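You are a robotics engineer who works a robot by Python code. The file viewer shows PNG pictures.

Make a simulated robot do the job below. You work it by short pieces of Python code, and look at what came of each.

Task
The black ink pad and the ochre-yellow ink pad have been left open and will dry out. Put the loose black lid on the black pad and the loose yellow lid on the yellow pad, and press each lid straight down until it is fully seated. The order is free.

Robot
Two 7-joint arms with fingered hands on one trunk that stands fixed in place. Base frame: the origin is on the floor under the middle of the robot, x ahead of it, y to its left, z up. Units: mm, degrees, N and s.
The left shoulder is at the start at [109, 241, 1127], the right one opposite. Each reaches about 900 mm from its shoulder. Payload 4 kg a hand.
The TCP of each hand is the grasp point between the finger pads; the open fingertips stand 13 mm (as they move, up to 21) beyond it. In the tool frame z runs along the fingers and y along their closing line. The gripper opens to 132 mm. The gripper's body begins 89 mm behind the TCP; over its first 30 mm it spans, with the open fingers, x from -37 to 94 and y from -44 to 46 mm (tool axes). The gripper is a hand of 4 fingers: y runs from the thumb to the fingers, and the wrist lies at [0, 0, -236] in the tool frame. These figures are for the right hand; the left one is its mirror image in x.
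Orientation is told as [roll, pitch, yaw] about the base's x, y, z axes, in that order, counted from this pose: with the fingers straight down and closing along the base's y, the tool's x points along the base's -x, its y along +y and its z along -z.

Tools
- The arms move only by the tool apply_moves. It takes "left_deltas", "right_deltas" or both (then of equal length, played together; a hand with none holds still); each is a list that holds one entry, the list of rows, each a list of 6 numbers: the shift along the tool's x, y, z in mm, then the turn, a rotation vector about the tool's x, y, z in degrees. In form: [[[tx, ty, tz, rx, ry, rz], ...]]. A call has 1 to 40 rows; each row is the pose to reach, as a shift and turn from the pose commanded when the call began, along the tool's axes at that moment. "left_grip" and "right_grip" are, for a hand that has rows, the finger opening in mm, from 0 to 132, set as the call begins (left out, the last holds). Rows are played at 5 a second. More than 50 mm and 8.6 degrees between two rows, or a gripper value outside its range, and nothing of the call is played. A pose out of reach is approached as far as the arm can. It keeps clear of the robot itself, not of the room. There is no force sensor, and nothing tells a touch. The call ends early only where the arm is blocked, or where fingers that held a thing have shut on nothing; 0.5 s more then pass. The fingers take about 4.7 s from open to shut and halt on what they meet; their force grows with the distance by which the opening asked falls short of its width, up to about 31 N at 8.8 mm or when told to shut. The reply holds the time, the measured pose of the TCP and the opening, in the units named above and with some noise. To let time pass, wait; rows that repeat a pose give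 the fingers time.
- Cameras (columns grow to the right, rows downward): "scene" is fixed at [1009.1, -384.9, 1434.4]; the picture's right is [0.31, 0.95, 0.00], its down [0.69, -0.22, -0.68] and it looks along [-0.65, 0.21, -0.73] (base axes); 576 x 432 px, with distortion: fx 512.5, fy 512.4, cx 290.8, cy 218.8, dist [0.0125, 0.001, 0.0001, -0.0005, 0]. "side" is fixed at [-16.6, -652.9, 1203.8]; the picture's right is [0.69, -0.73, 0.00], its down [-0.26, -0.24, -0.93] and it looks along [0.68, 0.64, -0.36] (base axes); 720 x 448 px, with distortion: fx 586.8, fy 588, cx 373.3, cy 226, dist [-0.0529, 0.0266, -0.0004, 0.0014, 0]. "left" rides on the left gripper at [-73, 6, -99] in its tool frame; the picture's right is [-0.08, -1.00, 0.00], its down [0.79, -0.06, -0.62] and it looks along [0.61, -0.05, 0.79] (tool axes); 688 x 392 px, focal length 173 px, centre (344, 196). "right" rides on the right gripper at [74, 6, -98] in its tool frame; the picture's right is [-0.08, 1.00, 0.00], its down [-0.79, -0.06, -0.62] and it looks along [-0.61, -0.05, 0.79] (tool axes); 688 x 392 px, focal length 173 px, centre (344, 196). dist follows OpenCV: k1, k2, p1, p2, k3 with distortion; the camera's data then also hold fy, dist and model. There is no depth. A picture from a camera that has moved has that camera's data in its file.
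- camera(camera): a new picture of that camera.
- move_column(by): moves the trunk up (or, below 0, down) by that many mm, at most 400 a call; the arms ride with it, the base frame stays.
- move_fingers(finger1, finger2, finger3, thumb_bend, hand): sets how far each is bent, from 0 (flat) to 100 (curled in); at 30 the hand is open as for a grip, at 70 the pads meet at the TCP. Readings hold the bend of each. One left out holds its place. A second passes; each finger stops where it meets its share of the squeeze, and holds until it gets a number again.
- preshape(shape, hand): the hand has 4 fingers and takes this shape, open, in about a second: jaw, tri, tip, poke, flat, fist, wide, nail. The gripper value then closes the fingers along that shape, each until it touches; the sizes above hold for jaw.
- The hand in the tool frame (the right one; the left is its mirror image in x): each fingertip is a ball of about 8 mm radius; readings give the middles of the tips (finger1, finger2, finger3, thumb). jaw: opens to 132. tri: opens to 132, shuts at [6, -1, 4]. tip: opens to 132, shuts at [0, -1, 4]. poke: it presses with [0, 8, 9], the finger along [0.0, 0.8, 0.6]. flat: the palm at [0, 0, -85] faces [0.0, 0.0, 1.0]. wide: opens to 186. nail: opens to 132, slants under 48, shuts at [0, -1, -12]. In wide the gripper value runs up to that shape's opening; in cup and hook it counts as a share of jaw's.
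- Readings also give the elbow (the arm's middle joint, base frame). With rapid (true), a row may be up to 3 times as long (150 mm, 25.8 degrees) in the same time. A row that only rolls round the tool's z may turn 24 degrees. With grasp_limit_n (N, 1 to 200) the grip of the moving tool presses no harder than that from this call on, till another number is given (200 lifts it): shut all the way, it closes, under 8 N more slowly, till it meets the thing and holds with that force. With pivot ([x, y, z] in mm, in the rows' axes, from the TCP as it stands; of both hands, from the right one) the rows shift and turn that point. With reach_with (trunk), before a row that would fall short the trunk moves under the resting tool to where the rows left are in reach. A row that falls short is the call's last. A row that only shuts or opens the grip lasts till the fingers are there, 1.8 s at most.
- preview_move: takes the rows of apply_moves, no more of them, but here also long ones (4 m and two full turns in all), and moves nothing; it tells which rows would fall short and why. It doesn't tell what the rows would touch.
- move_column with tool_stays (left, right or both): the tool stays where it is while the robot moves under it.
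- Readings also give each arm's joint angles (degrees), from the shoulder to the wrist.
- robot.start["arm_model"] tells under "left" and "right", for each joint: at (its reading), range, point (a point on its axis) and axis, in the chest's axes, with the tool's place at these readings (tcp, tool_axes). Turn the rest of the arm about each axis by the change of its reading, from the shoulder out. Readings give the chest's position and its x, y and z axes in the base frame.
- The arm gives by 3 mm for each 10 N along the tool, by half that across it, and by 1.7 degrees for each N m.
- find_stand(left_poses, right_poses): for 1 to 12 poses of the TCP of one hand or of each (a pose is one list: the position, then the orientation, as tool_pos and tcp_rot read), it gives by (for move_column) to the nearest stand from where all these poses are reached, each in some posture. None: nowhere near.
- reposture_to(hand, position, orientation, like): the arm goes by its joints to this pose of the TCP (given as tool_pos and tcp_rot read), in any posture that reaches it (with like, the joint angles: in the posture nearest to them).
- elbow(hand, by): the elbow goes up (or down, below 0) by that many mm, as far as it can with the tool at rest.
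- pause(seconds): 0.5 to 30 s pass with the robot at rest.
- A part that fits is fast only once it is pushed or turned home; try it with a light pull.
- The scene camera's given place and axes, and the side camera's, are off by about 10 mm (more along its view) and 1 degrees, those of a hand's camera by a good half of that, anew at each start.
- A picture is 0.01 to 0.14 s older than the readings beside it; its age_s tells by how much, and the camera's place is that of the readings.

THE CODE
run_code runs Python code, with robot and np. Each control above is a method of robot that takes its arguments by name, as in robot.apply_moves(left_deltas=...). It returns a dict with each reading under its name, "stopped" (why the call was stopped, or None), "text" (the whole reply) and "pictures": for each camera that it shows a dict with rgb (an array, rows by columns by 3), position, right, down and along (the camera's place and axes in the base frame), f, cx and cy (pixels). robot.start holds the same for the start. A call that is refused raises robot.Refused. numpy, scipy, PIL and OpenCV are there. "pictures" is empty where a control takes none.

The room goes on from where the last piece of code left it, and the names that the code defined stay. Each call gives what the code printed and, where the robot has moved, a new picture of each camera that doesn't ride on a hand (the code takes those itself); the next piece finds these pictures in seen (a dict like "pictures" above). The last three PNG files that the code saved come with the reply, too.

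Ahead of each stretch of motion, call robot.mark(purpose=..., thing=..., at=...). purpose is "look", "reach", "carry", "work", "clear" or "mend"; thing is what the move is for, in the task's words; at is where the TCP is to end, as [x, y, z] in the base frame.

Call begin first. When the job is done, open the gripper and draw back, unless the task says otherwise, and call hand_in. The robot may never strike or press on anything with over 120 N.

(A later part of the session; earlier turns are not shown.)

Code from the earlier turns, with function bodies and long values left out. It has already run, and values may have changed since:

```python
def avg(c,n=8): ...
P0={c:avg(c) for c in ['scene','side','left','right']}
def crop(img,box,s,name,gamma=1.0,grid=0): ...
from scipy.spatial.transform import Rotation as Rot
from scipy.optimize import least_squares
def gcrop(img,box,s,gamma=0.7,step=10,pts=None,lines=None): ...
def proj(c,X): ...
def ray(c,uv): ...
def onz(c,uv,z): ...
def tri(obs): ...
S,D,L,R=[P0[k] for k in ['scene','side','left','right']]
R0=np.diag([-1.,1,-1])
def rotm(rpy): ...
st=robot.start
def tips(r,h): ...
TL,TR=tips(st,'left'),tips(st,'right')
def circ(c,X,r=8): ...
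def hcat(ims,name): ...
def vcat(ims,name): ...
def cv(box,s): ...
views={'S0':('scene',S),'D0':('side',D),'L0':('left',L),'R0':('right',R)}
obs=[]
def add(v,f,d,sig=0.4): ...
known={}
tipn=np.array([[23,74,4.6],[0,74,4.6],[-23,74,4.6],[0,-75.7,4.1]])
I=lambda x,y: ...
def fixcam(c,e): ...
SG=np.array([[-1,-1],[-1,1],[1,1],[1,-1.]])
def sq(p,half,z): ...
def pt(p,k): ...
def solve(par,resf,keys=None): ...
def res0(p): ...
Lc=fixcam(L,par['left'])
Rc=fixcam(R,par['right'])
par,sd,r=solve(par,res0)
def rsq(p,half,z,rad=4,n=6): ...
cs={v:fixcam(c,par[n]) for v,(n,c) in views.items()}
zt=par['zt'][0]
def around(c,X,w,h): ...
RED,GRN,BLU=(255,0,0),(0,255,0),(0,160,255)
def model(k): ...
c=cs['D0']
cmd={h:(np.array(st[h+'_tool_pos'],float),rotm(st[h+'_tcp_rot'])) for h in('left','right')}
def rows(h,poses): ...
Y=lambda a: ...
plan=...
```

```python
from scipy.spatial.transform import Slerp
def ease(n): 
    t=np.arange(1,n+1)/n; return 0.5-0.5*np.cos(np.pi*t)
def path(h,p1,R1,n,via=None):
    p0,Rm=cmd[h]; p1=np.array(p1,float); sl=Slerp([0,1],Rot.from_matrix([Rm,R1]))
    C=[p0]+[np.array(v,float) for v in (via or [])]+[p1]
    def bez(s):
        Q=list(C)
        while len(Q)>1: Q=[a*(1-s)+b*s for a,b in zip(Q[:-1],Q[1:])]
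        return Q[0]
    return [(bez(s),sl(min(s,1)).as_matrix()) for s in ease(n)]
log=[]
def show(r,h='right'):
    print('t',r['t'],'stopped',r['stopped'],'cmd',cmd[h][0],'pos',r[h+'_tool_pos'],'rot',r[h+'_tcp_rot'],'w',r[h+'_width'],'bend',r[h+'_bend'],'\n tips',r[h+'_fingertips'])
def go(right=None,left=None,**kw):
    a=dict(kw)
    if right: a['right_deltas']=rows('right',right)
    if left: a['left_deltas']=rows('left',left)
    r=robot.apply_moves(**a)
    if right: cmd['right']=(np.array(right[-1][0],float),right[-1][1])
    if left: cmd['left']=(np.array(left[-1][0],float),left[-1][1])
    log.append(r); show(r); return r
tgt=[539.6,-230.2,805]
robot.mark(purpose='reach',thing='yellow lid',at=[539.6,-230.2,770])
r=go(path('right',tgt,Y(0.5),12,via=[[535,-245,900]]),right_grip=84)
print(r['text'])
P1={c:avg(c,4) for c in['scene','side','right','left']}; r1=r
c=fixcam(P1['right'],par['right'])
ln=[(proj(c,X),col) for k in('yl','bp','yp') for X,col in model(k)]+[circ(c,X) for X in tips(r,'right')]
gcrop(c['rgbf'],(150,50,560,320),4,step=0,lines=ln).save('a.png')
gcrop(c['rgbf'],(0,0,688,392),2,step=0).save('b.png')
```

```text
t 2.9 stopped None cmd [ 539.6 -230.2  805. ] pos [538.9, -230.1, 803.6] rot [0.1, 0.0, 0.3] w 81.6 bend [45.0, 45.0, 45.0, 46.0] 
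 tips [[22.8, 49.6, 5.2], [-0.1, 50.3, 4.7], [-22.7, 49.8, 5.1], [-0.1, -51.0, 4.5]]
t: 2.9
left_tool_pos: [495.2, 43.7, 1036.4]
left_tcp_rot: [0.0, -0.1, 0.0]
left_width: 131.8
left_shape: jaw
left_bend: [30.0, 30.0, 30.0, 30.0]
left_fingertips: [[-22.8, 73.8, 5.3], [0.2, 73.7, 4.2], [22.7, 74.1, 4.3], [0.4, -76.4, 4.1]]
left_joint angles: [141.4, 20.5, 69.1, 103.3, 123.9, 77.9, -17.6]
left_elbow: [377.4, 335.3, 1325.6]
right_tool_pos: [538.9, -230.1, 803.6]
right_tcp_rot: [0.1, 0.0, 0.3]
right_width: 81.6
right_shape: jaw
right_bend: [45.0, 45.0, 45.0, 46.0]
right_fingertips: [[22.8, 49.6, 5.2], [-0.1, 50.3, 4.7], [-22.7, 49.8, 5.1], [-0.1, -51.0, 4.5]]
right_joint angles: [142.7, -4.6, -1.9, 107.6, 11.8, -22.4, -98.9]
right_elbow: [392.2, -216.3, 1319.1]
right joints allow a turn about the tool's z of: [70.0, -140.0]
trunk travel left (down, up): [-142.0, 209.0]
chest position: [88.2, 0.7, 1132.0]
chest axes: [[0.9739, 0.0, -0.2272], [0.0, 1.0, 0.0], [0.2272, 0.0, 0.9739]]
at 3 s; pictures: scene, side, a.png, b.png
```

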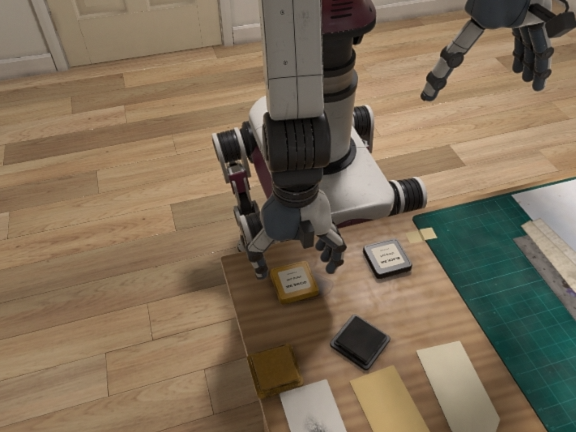

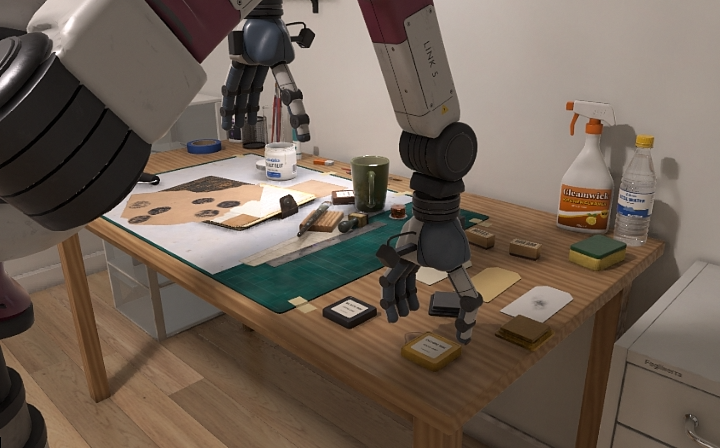

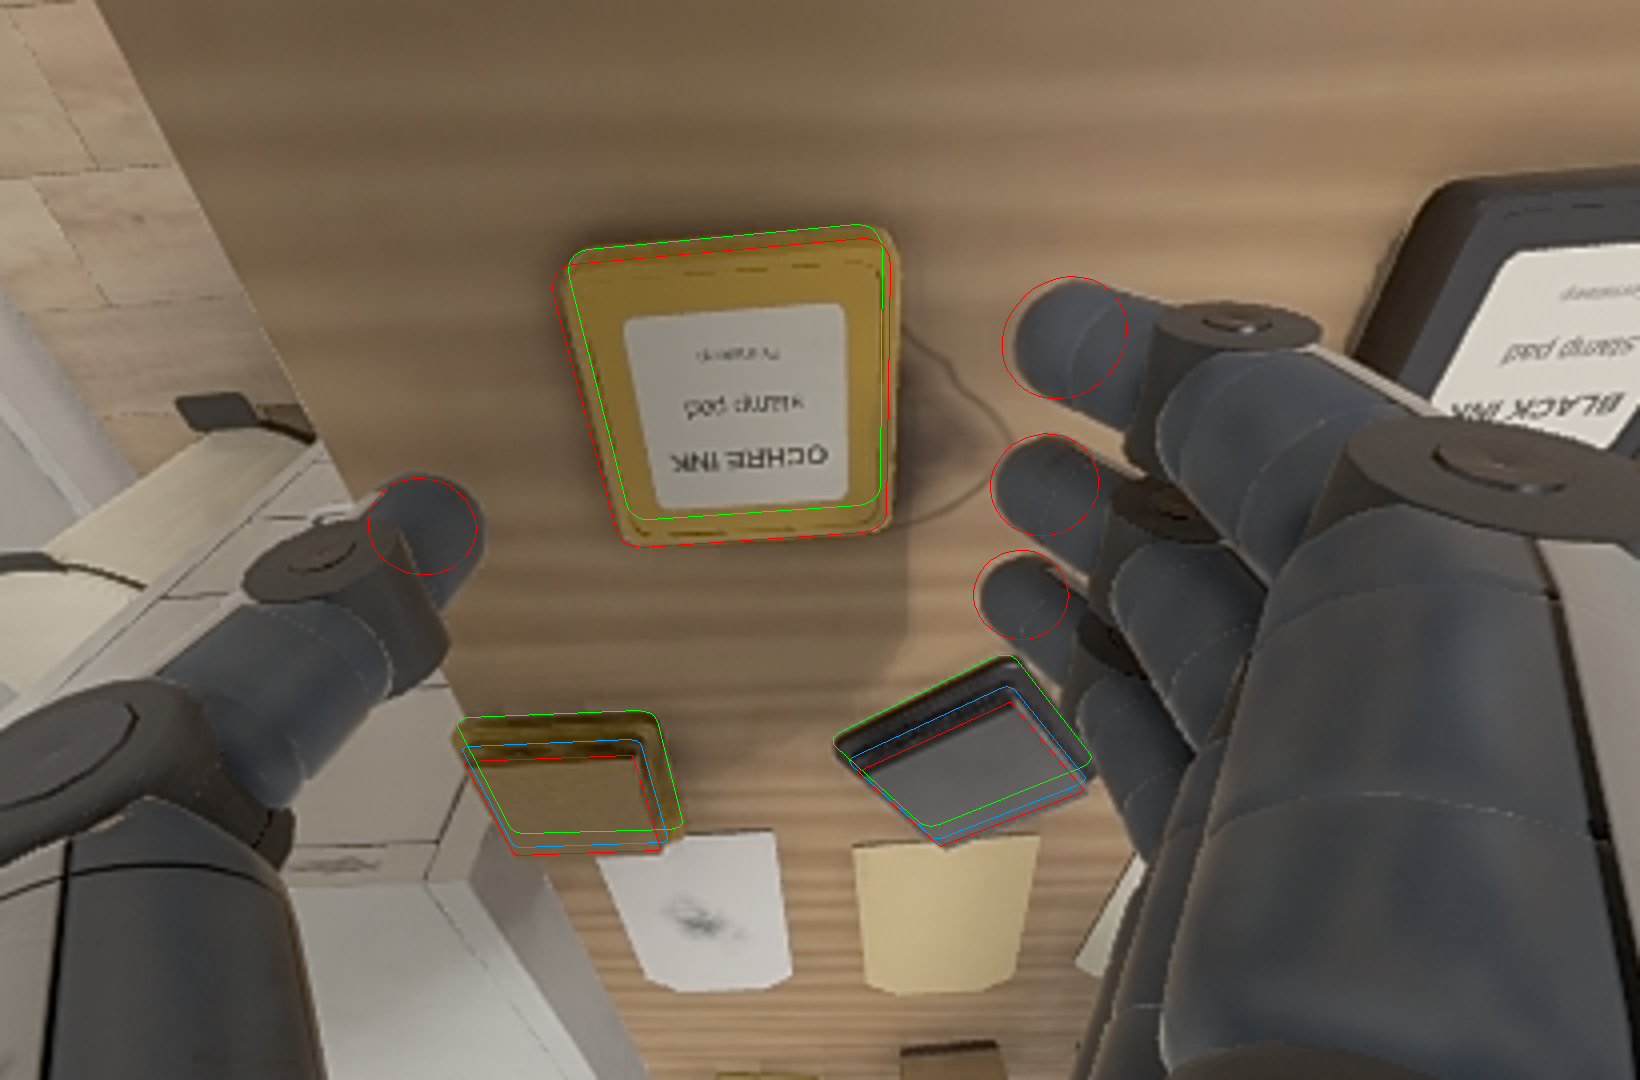

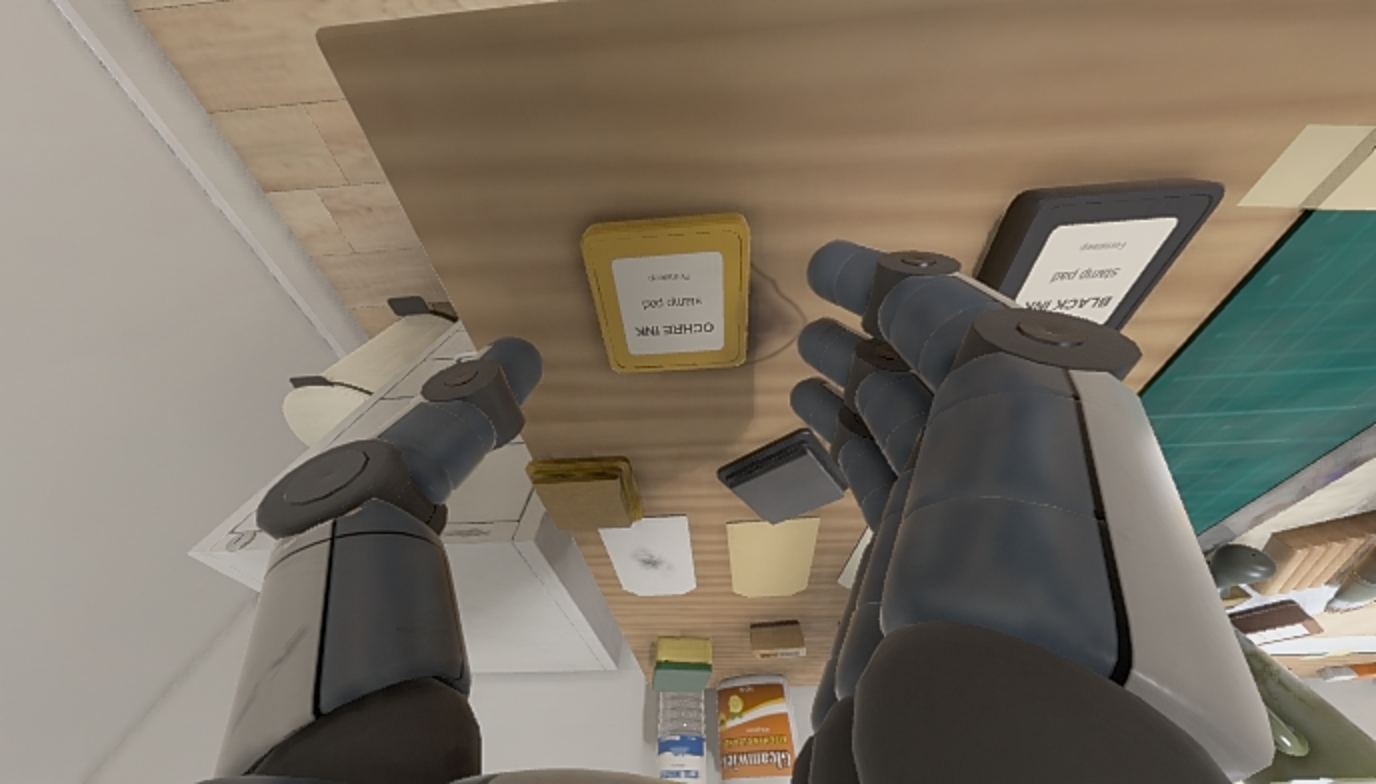

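```python
c=P1['right']
gcrop(c['rgbf'],(255,208,435,308),9,gamma=0.6).save('a.png')
hcat([gcrop(c['rgbf'],(280,95,385,195),6),gcrop(c['rgbf'],(485,55,688,175),5)],'b.png')
cS=fixcam(P1['scene'],par['scene']);cD=fixcam(P1['side'],par['side'])
hcat([gcrop(cS['rgbf'],(245,240,355,290),8,lines=[circ(cS,X) for X in tips(r1,'right')]),gcrop(cD['rgbf'],(375,295,485,350),8,lines=[circ(cD,X) for X in tips(r1,'right')])],'c.png')
print({k:v for k,v in c.items() if k[:3]!='rgb'})
```

```text
{'position': array([ 464.5, -224.4,  902.3]), 'right': array([0.07, 1.  , 0.  ]), 'down': array([ 0.78, -0.06,  0.62]), 'along': array([ 0.62, -0.04, -0.79]), 'f': 172.8, 'cx': 344.0, 'cy': 196.0, 'age_s': 0.041, 'read': {'stopped': None, 'taken': ''}}
at 3 s; pictures: a.png, b.png, c.png
```

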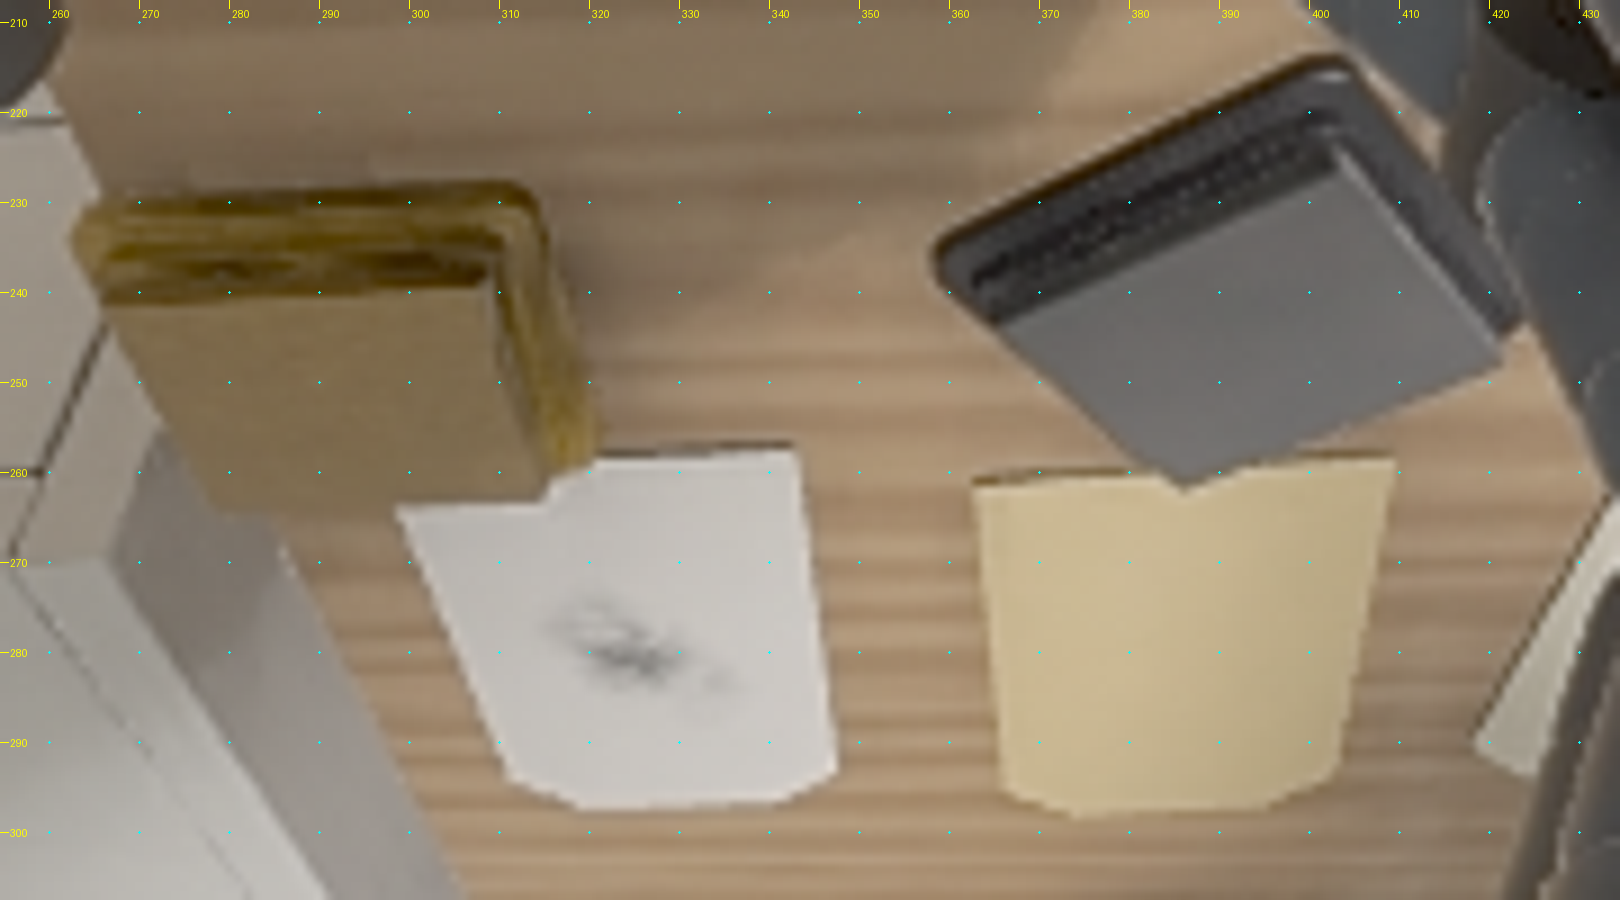

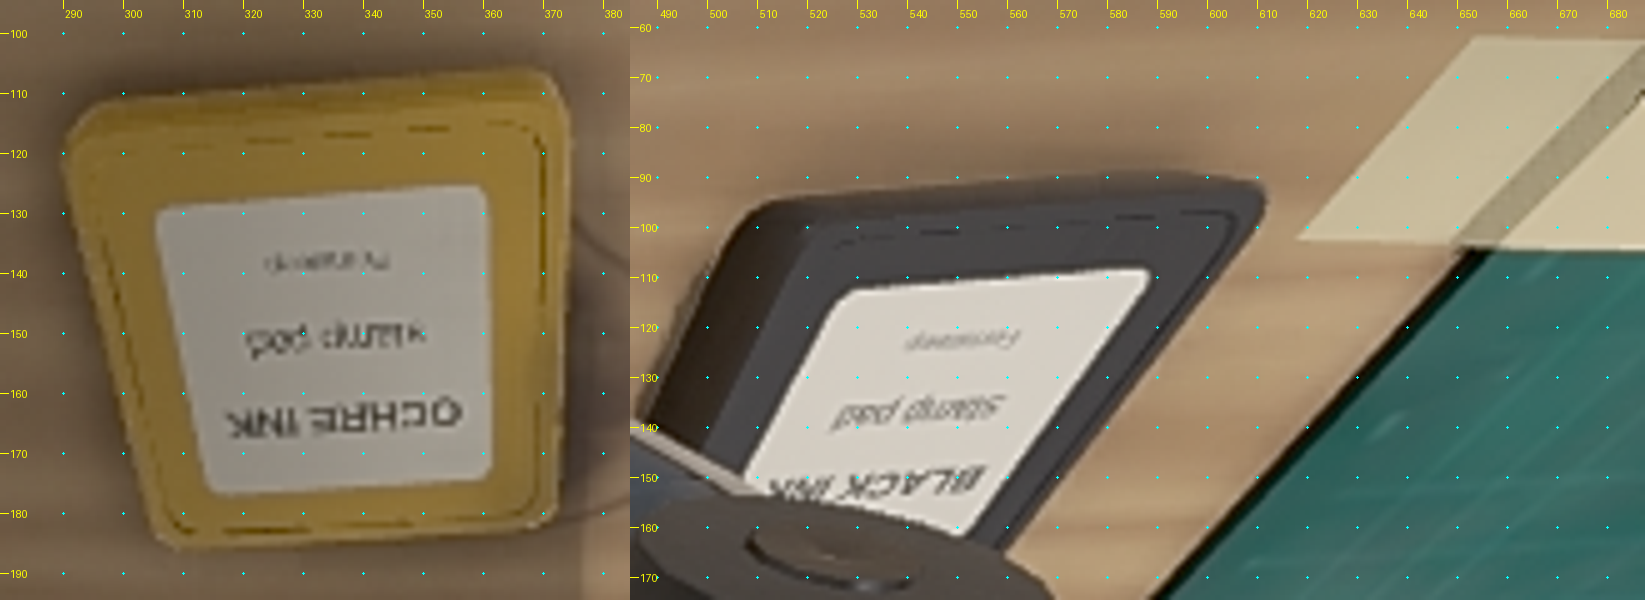

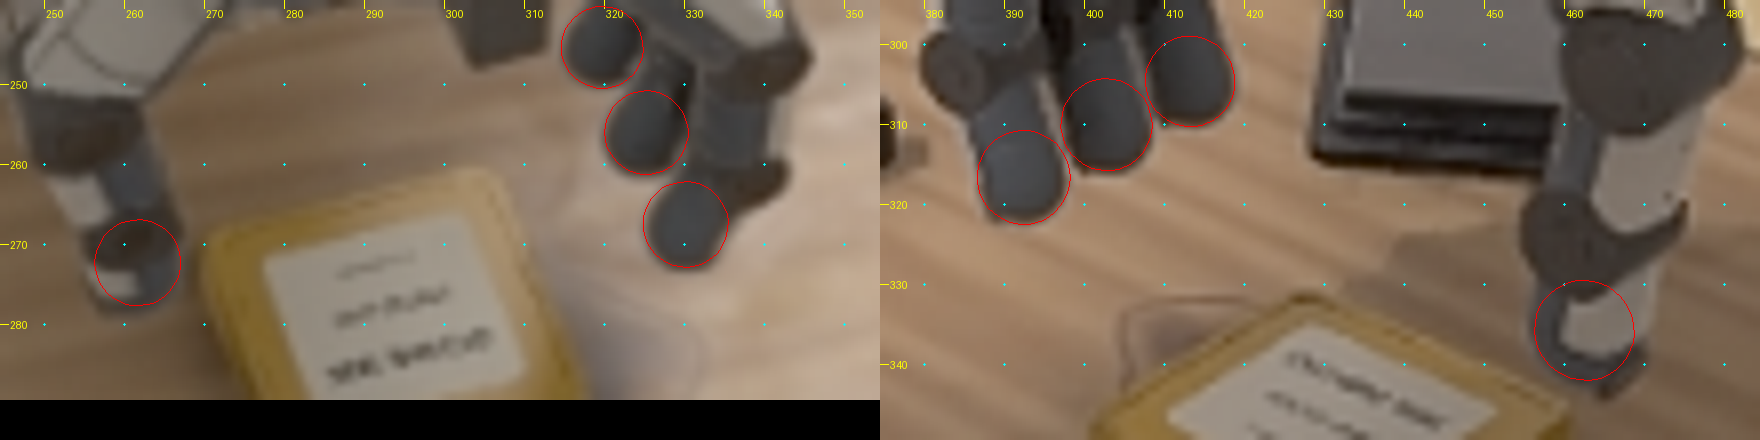

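```python
views['R1']=('right',P1['right'])
add('R1',cv((255,208),9),{'yp0':(102,306),'yp1':(489,286),'yp2':(543,502),'yp3':(217,512),'bp0':(994,331),'bp1':(1336,165),'bp2':(1503,364),'bp3':(1185,493),'g_w1':(797,450),'g_w2':(839,768),'g_w3':(780,802),'g_w4':(582,811),'g_w5':(508,778),'g_m0':(972,488),'g_m1':(1397,456)})
add('R1',cv((280,95),6),{'yl0':(152,209),'yl1':(488,182),'yl2':(492,477),'yl3':(208,495)},0.3)
add('R1',cv((485,55),5),{'bl0':(842-630,290),'bl1':(1160-630,267),'t_t0':(1476-630,35),'t_t1':(1295-630,238)},0.6)
T=np.array(r1['right_tool_pos'])+np.array([[23,49.9,4.9],[0,49.9,4.9],[-23,49.9,4.9],[0,-51,4.3]])@rotm(r1['right_tcp_rot']).T
for i in range(4): known['Ka%d'%i]=T[i]
add('S0',cv((245,240),8),{'Ka0':(602,47),'Ka1':(646,135),'Ka2':(686,228),'Ka3':(137,268)},0.6)
add('D0',cv((375,295),8),{'Ka0':(1023-880,178),'Ka1':(1106-880,126),'Ka2':(1190-880,81),'Ka3':(1585-880,332)},0.6)
add('R1',cv((150,50),4),{'Ka0':(1074,339),'Ka1':(1047,488),'Ka2':(1025,597),'Ka3':(425,527)},1.2)
par['eR0']=np.zeros(6);par['eR1']=np.zeros(6);par['pp']=np.zeros(2)
def camv(p,v):
    n,c=views[v]; c=fixcam(c,p[n]+p.get('e'+v,0))
    if n in('left','right'): c['cx']=c['cx']+p['pp'][0];c['cy']=c['cy']+p['pp'][1]
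    return c
def res0(p):
    cs={v:camv(p,v) for v in views}
    o=[(proj(cs[v],pt(p,k))[0]-uv)/s for v,k,uv,s in obs]
    for n in('scene','side'):o.append(p[n]/np.array([10,10,25,1,1,1]))
    for n in('left','right'):o.append(p[n]/np.array([6,6,14,.6,.6,.6]))
    for v in views:
        if 'e'+v in p:o.append(p['e'+v]/np.array([.3,.3,.3,.08,.08,.08]))
    o.append((p['pp']+0.5)/0.5)
    return np.concatenate(o)
par,sd,r=solve(par,res0)
for k in par:
    if k[1]!='_':print(k,par[k],sd[k])
print(np.sqrt(np.mean(r.fun**2)))
for (v,k,uv,s),e in zip(obs,r.fun.reshape(-1,2)):
    if np.abs(e).max()>1.5: print(v,k,e*s)
```

```text
scene [ 1.63 -5.27 26.41 -0.73 -0.2  -0.23] [2.85 2.36 1.08 0.17 0.21 0.07]
side [-3.15 -1.96  2.62 -0.19  0.04  0.52] [1.58 1.23 1.1  0.09 0.11 0.07]
left [ 4.2   0.08 -1.34  0.17  0.07  0.01] [0.88 0.7  0.82 0.19 0.17 0.12]
right [ 6.86  8.36 15.47  0.58 -0.28 -0.13] [0.48 0.43 0.46 0.15 0.11 0.1 ]
zt [750.49] [0.48]
bl [539.78 -70.35  -0.26] [0.4  0.39 0.34]
yl [ 539.6  -230.21    0.09] [0.32 0.28 0.24]
bp [ 666.21 -170.35   33.95] [0.44 0.42 0.34]
yp [ 671.54 -300.05   -0.76] [0.49 0.44 0.34]
lab [21.16 21.23 11.16] [0.11 0.1  0.28]
top [26.   25.86 12.14] [0.17 0.13 0.27]
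eR0 [ 0.23  0.09 -0.05 -0.04  0.01  0.01] [0.3  0.28 0.28 0.07 0.07 0.07]
eR1 [-0.21 -0.07  0.06  0.05 -0.01 -0.01] [0.3  0.28 0.28 0.07 0.07 0.07]
pp [-0.82 -0.58] [0.37 0.44]
0.7126247903793053
S0 yl2 [ 0.84 -0.04]
S0 bp3 [ 0.45 -0.93]
S0 yp3 [-1.11  0.24]
D0 g_m1 [-0.36 -0.66]
L0 bl2 [0.5  0.61]
L0 bl3 [-0.51  0.98]
L0 yl2 [0.75 0.07]
L0 yl3 [-0.15  0.65]
L0 yl0 [-0.67 -0.11]
L0 bp1 [ 0.27 -1.64]
R0 g_w0 [ 0.28 -0.67]
R1 yp0 [ 0.27 -0.63]
R1 bp0 [-0.4  -0.63]
at 3 s; pictures: none, as the robot has not moved
```

```python
robot.mark(purpose='reach',thing='yellow lid',at=[539.8,-230.2,764])
r=go(path('right',[540.1,-230.3,765.2],Y(0.3),6),right_grip=74)
def snap(n=3): return {c:avg(c,n) for c in['scene','side','right']}
def cam(Pn,n):
    c=fixcam(Pn[n],par[n])
    if n in('left','right'): c['cx']=c['cx']+par['pp'][0];c['cy']=c['cy']+par['pp'][1]
    return c
zt=par['zt'][0]
def look(Pn,r,ks,X,extra=[]):
    c=cam(Pn,'right')
    M=[m for k in ks for m in model(k)]+extra
    gcrop(c['rgbf'],(190,80,520,300),5,step=0,lines=[(proj(c,Q),col) for Q,col in M]).save('a.png')
    hcat([gcrop(cam(Pn,n)['rgbf'],around(cam(Pn,n),X,110,90),8,step=0,gamma=0.55,lines=[(proj(cam(Pn,n),Q),col) for Q,col in M]) for n in('scene','side')],'b.png')
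P2=snap(); r2=r
look(P2,r,['yl'],np.r_[par['yl'][:2],765])
```

```text
t 4.6 stopped None cmd [ 540.1 -230.3  765.2] pos [539.3, -231.3, 765.2] rot [0.1, 0.0, 0.3] w 73.3 bend [48.0, 48.0, 48.0, 48.0] 
 tips [[23.0, 45.3, 5.0], [0.7, 45.1, 5.2], [-23.3, 44.9, 5.0], [-0.1, -45.6, 4.8]]
at 5 s; pictures: scene, side, a.png, b.png
```

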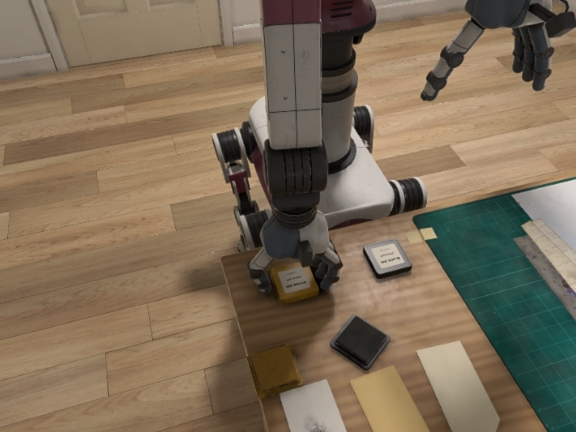

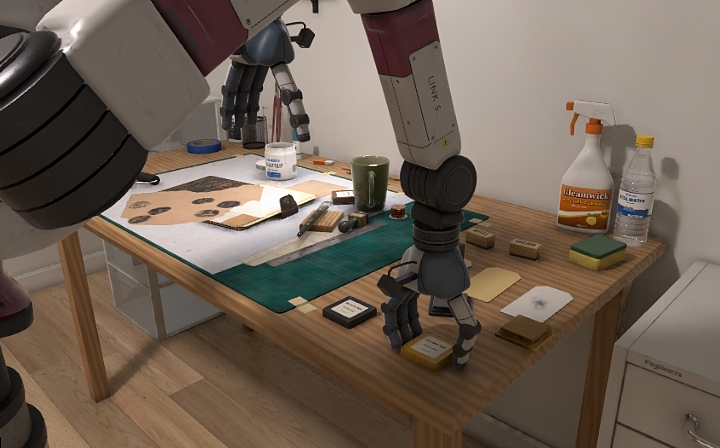

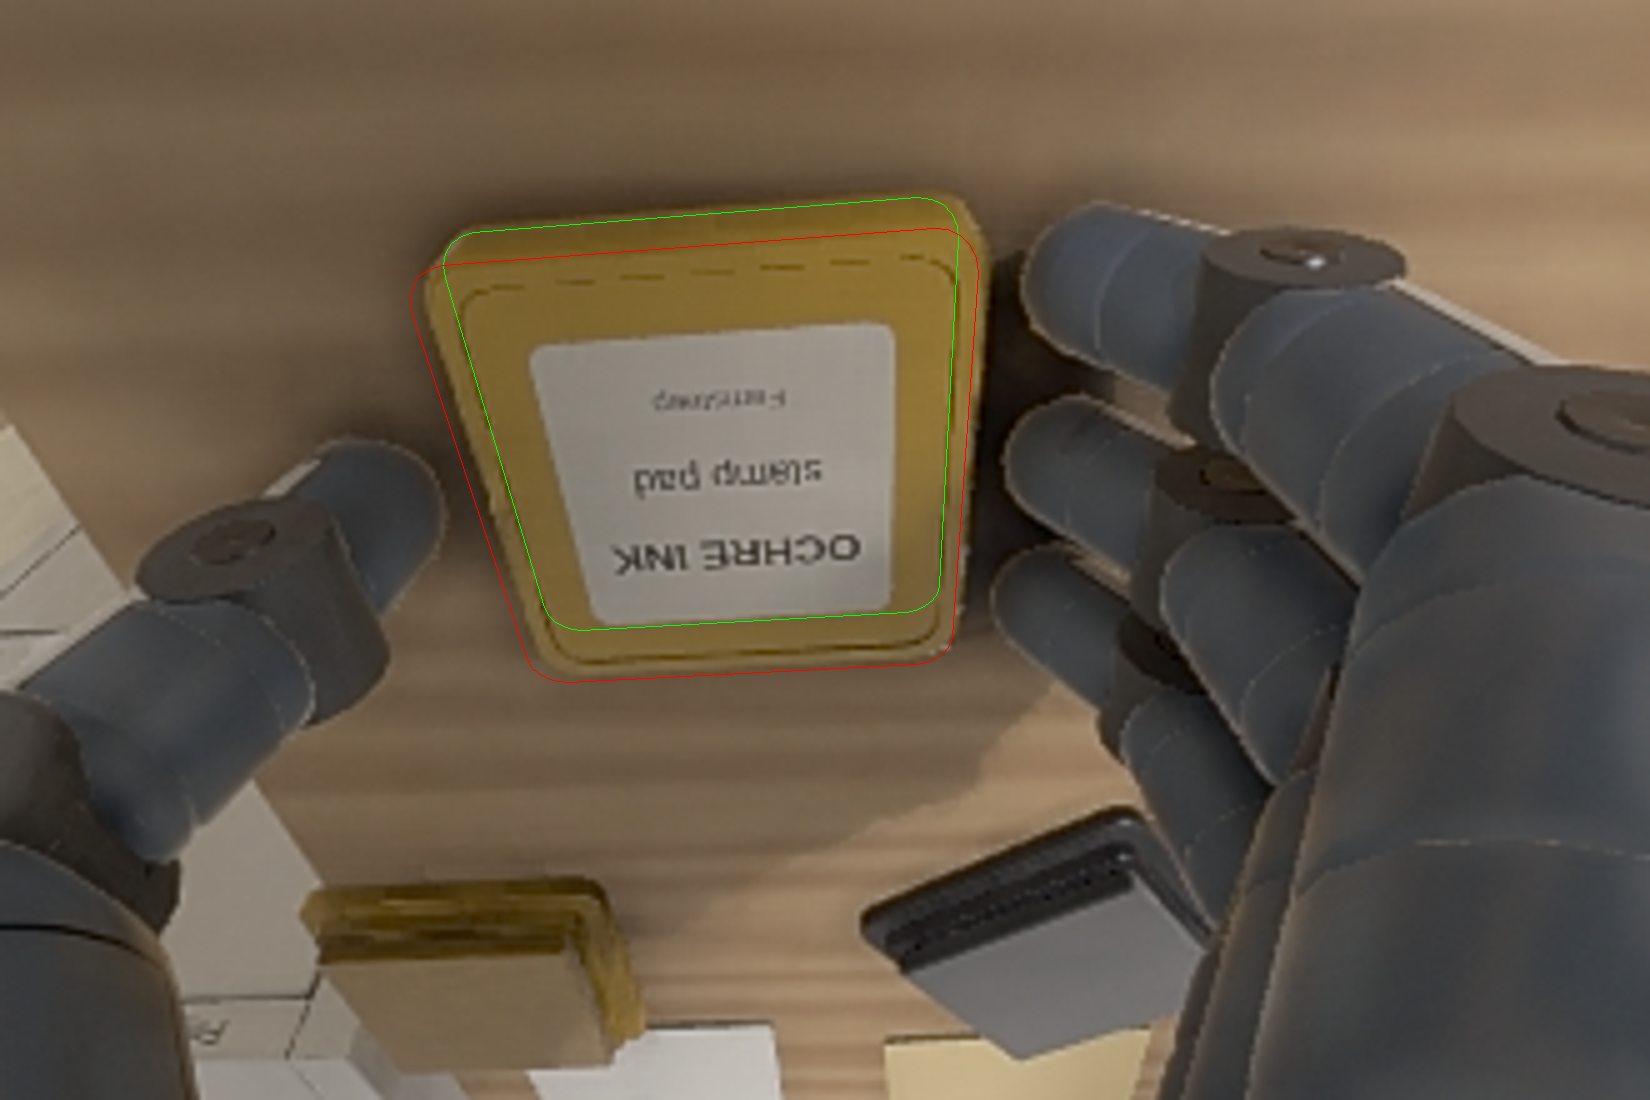

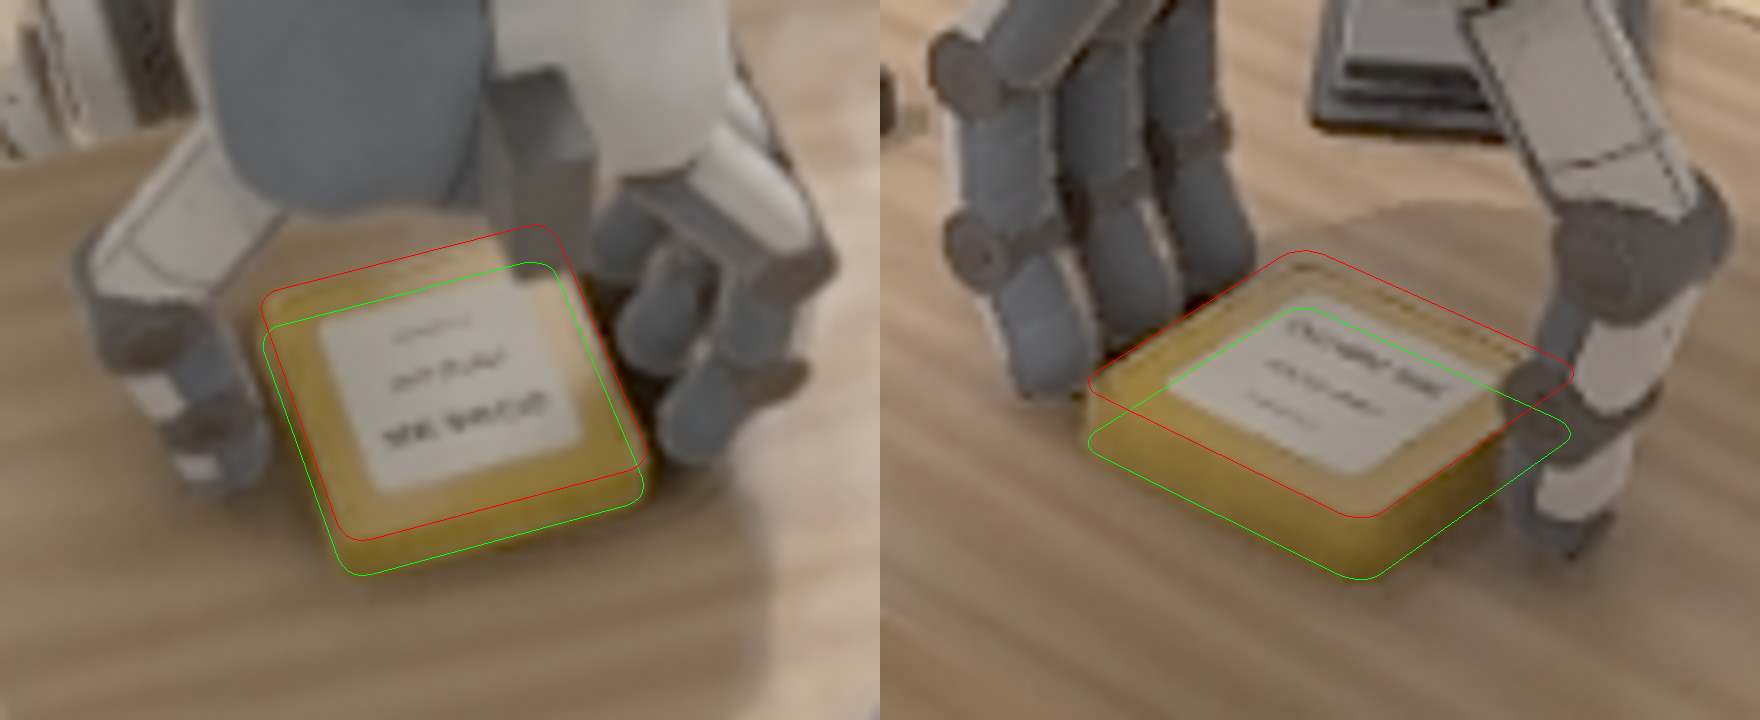

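```python
from scipy.ndimage import map_coordinates, gaussian_filter1d
for rr,c in((st,P0['right']),(r1,P1['right']),(r2,P2['right'])):
    Rm=rotm(rr['right_tcp_rot']); print(Rm.T@(c['position']-rr['right_tool_pos']),(Rm.T@c['right']).round(4).tolist(),(Rm.T@c['along']).round(4).tolist())
def edgepts(c,Q,w=3,n=14,chan=2,sign=-1,sides=range(4),trim=0.14,thr=3):
    # Q 4x3 corners; returns (side, uv) for edges with gradient sign going outward
    img=c['rgbf'][...,chan] if np.isscalar(chan) else c['rgbf']@np.array(chan)
    uv=proj(c,Q); ctr=uv.mean(0); out=[]
    for i in sides:
        a,b=Q[i],Q[(i+1)%4]; pa,pb=uv[i],uv[(i+1)%4]; t=(pb-pa)/np.linalg.norm(pb-pa); nn=np.array([t[1],-t[0]])
        if nn@(pa-ctr)<0: nn=-nn
        for s in np.linspace(trim,1-trim,n):
            p=proj(c,a*(1-s)+b*s)[0]; d=np.arange(-w-1,w+1.01,0.1)
            pr=np.mean([map_coordinates(img,[p[1]+d*nn[1]+o*t[1],p[0]+d*nn[0]+o*t[0]],order=1) for o in(-.7,0,.7)],0)
            g=sign*gaussian_filter1d(pr,6,order=1)*10
            j=10+np.argmax(g[10:-10])
            if g[j]>thr and 10<j<len(d)-11: out.append((i,p+d[j]*nn))
    return out
def edgeres(c,Q,E):
    uv=proj(c,Q); i=np.array([e[0] for e in E]); p=np.array([e[1] for e in E])
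    a=uv[i];b=uv[(i+1)%4]; t=(b-a)/np.linalg.norm(b-a,axis=1,keepdims=True)
    return (p-a)[:,0]*t[:,1]-(p-a)[:,1]*t[:,0]
views['R2']=('right',P2['right']); par['eR2']=np.zeros(6)
add('R2',cv((190,80),5),{'yp0':(317,965),'yp1':(566,951),'yp2':(612,1063),'yp3':(402,1071),'bp0':(908,974),'bp1':(1133,889),'bp3':(1022,1061),'g_w1':(773,1025),'g_m0':(885,1044)})
obs=[o for o in obs if o[1][:2] not in('bl','yl')]
Qof=lambda p,k:np.array([pt(p,k+str(i)) for i in range(4)])
EO=[]
for v,k,sides in [('S0','bl',range(4)),('S0','yl',range(4)),('D0','bl',range(4)),('D0','yl',range(4)),('L0','bl',range(4)),('L0','yl',range(4)),('R0','bl',range(4)),('R1','yl',range(4)),('R1','bl',[0,1]),('R2','yl',range(4))]:
    EO.append((v,k,edgepts(camv(par,v),Qof(par,k),w=2 if v[1]=='0' else 4,n=6,sides=sides)))
def res1(p):
    o=[res0(p)]
    for v,k,E in EO:o.append(edgeres(camv(p,v),Qof(p,k),E)/0.35)
    return np.concatenate(o)
par,sd,r=solve(par,res1)
for k in par:
    if k[1]!='_':print(k,par[k],sd[k])
for v,k,E in EO: e=edgeres(camv(par,v),Qof(par,k),E); print(v,k,len(E),e.mean().round(2),e.std().round(2))
```

```text
[ 73.78   5.67 -98.47] [-0.0767, 0.997, 0.0] [-0.6116, -0.0472, 0.7898]
[ 74.37   6.26 -98.69] [-0.0789, 0.9968, -0.0009] [-0.616, -0.0481, 0.7863]
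[ 74.26   7.16 -97.69] [-0.078, 0.997, 0.0004] [-0.6163, -0.0485, 0.786]
scene [ 1.02 -5.45 26.69 -0.74 -0.15 -0.24] [2.64 2.18 1.01 0.16 0.19 0.07]
side [-2.8  -1.19  2.63 -0.13  0.02  0.51] [1.51 1.11 1.05 0.08 0.1  0.07]
left [ 3.85  0.01 -1.09  0.19  0.11 -0.02] [0.83 0.69 0.82 0.18 0.14 0.11]
right [ 6.42  8.36 15.34  0.55 -0.3  -0.14] [0.44 0.36 0.41 0.13 0.1  0.09]
zt [750.61] [0.43]
bl [539.87 -70.32  -0.1 ] [0.35 0.32 0.32]
yl [ 539.66 -230.14   -0.08] [0.29 0.24 0.22]
bp [ 666.2  -170.09   34.08] [0.42 0.39 0.3 ]
yp [ 671.51 -300.1    -0.44] [0.46 0.42 0.29]
lab [21.2  21.22 11.12] [0.06 0.06 0.21]
top [25.9  25.78 12.31] [0.16 0.12 0.23]
eR0 [ 0.4   0.08 -0.06 -0.04  0.03  0.01] [0.33 0.27 0.28 0.07 0.06 0.06]
eR1 [ 0.12 -0.21  0.14  0.03  0.02 -0.04] [0.26 0.24 0.24 0.06 0.06 0.06]
pp [-0.91 -0.6 ] [0.35 0.42]
eR2 [-0.63  0.14 -0.08  0.01 -0.06  0.03] [0.3  0.24 0.25 0.07 0.07 0.07]
S0 bl 24 -0.08 0.11
S0 yl 24 -0.01 0.11
D0 bl 24 0.03 0.08
D0 yl 24 -0.11 0.09
L0 bl 24 0.24 0.1
L0 yl 24 0.11 0.11
R0 bl 24 0.15 0.1
R1 yl 24 -0.02 0.1
R1 bl 12 -0.0 0.12
R2 yl 24 -0.1 0.09
at 5 s; pictures: none, as the robot has not moved
```

```python
r=go([(np.array([540.1,-230.1,764.4]),Y(0.3))]*5,right_grip=48,grasp_limit_n=18)
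P3=snap(); r3=r
Ct=np.array([[-0.0758,0.9972,0],[-0.7858,-0.0596,-0.6156],[-0.6138,-0.0467,0.7881]]).T; ct=np.array([74.0,6.3,-98.3])
def toolpose(c):
    A=np.stack([c['right'],c['down'],c['along']],1)@Ct.T; u,_,vt=np.linalg.svd(A);A=u@vt
    return c['position']-A@ct,A
def rpy(A): return Rot.from_matrix(A@R0).as_euler('xyz',degrees=True)
LH=11.15
def lidpts(q,X): return q[:3]+X@Rot.from_euler('xyz',q[3:],degrees=True).as_matrix().T   # q: centre of lid's lower rim
LQ=np.c_[SG*21.21,np.full(4,LH)]
def fitlid(cams,q0,ws=(6,3,2),prior=None,verbose=True):
    q=np.array(q0,float)
    for w in ws:
        E=[edgepts(c,lidpts(q,LQ),w=w if c['f']<200 else min(w,2.5),n=12,thr=5) for c in cams]
        def f(x):
            o=[edgeres(c,lidpts(x,LQ),e)/0.25 for c,e in zip(cams,E) if len(e)]
            o.append((x-q0)/(np.array(prior) if prior is not None else np.array([10,10,10,5,5,5.])))
            return np.concatenate(o)
        s=least_squares(f,q,loss='cauchy',f_scale=1.5); q=s.x
    if verbose: print('lid',q,'sd',np.sqrt(np.diag(np.linalg.inv(s.jac.T@s.jac))),'n',[len(e) for e in E],'med',np.median(np.abs(s.fun))*.25)
    return q
def lidmodel(q): return [(lidpts(q,rsq(np.zeros(3),31,0,5)),GRN),(lidpts(q,rsq(np.zeros(3),21.2,LH,1)),RED)]
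print('before');qa=fitlid([cam(P2,'right')],np.r_[par['yl'][:2],zt,0,0,0])
print('after');q3=fitlid([cam(P3,'right')],np.r_[par['yl'][:2],zt,0,0,0],ws=(8,4,2))
fitlid([cam(P3,'scene'),cam(P3,'side')],q3)
p,A=toolpose(P3['right']);print(p,rpy(A))
look(P3,r,[],np.r_[par['yl'][:2],765],lidmodel(q3))
```

```text
t 6.1 stopped None cmd [ 540.1 -230.1  764.4] pos [540.3, -231.0, 763.1] rot [0.2, 0.0, 0.3] w 57.6 bend [52.0, 52.0, 52.0, 53.0] 
 tips [[24.0, 36.9, 4.7], [-0.5, 36.7, 5.5], [-23.6, 38.0, 5.7], [0.7, -37.7, 3.3]]
before
lid [ 539.75 -229.47  750.22   -0.26    0.19   -0.19] sd [0.14 0.08 0.18 0.53 0.25 0.2 ] n [48] med 0.08312690021639024
after
lid [ 539.74 -230.2   749.14   -0.56    0.01    0.22] sd [0.13 0.08 0.17 0.53 0.25 0.19] n [48] med 0.05961433832772859
lid [ 539.74 -230.49  750.85   -0.66    0.36    0.44] sd [0.09 0.1  0.08 0.25 0.21 0.32] n [48, 46] med 0.08333254746298402
[ 539.11 -230.38  763.46] [ 0.16 -0.06  0.12]
at 6 s; pictures: scene, side, a.png, b.png
```

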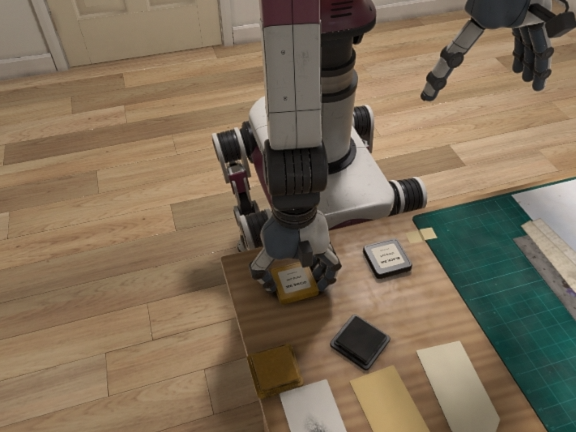

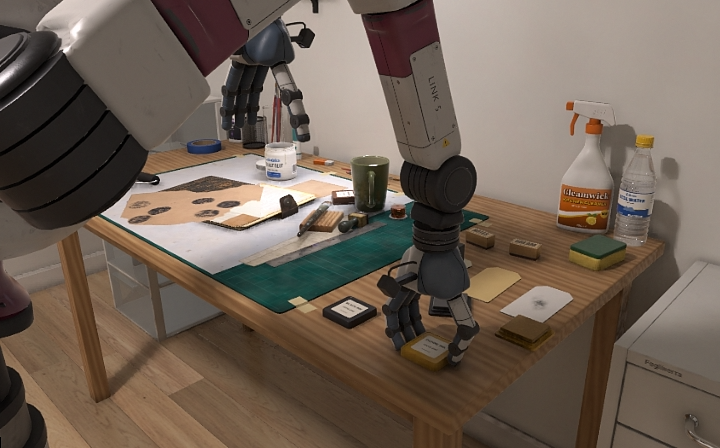

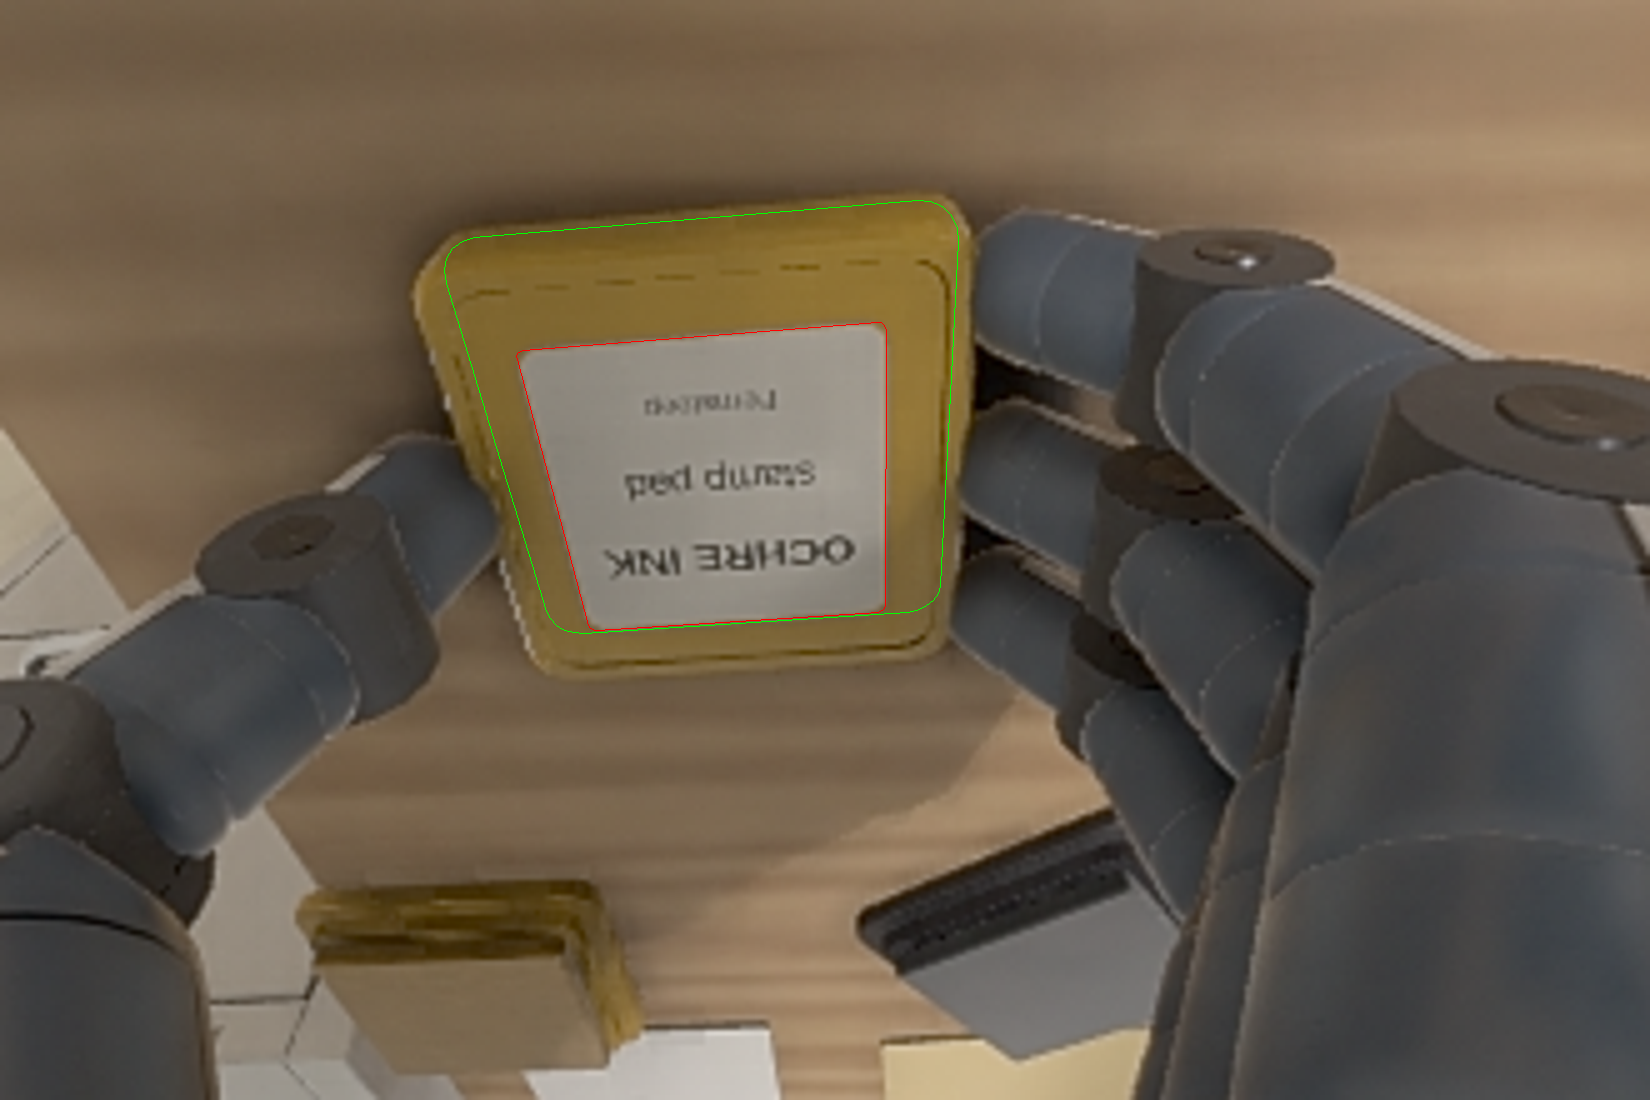

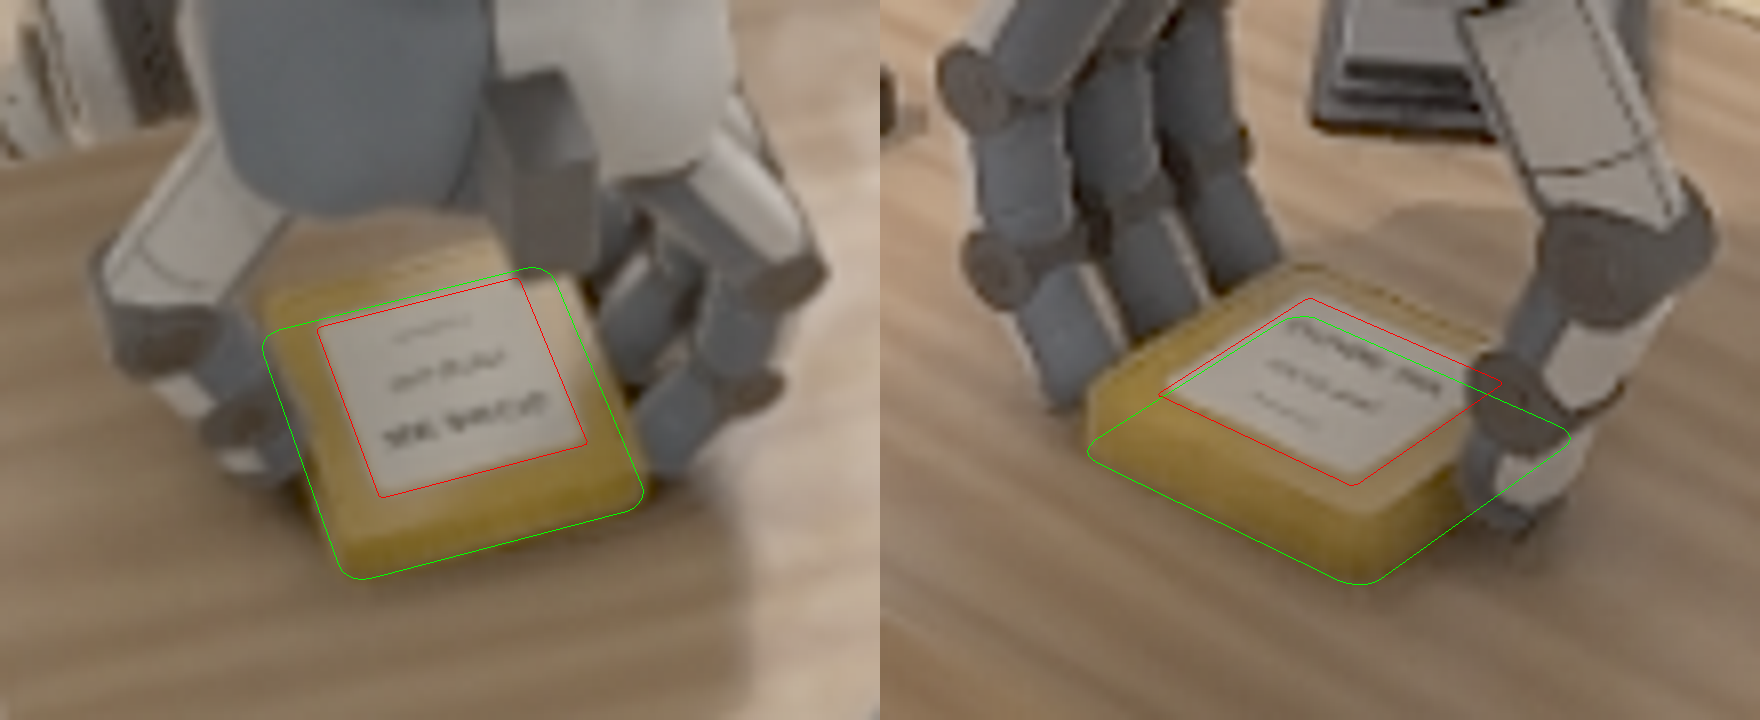

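```python
robot.mark(purpose='carry',thing='yellow lid',at=[671.5,-300,770])
r=go(path('right',[671.9,-299.8,784],Y(-0.5),12,via=[[540,-230,825],[672,-300,825]]))
P4=snap(); r4=r
p,A=toolpose(P4['right']);print(p,rpy(A))
q=fitlid([cam(P4,'right')],np.r_[p-[0,0,14],0,0,-.5],ws=(8,4,2))
q4=fitlid([cam(P4,'scene'),cam(P4,'side')],q)
look(P4,r,['yp'],np.r_[par['yp'][:2],770],lidmodel(q4))
```

```text
t 8.8 stopped None cmd [ 671.9 -299.8  784. ] pos [671.4, -300.1, 782.8] rot [0.1, 0.0, -0.3] w 57.2 bend [52.0, 52.0, 52.0, 53.0] 
 tips [[24.0, 36.9, 4.7], [-0.5, 36.7, 5.5], [-23.5, 36.5, 4.6], [0.7, -37.7, 3.3]]
[ 670.57 -300.29  783.14] [ 0.19 -0.13 -0.4 ]
lid [ 671.19 -300.15  768.87   -0.53   -0.05   -0.28] sd [0.14 0.08 0.18 0.54 0.25 0.2 ] n [48] med 0.09630246877427628
lid [ 670.62 -300.19  769.37   -0.69    0.62   -0.3 ] sd [0.11 0.09 0.08 0.26 0.24 0.32] n [33, 48] med 0.0810477089241628
at 9 s; pictures: scene, side, a.png, b.png
```

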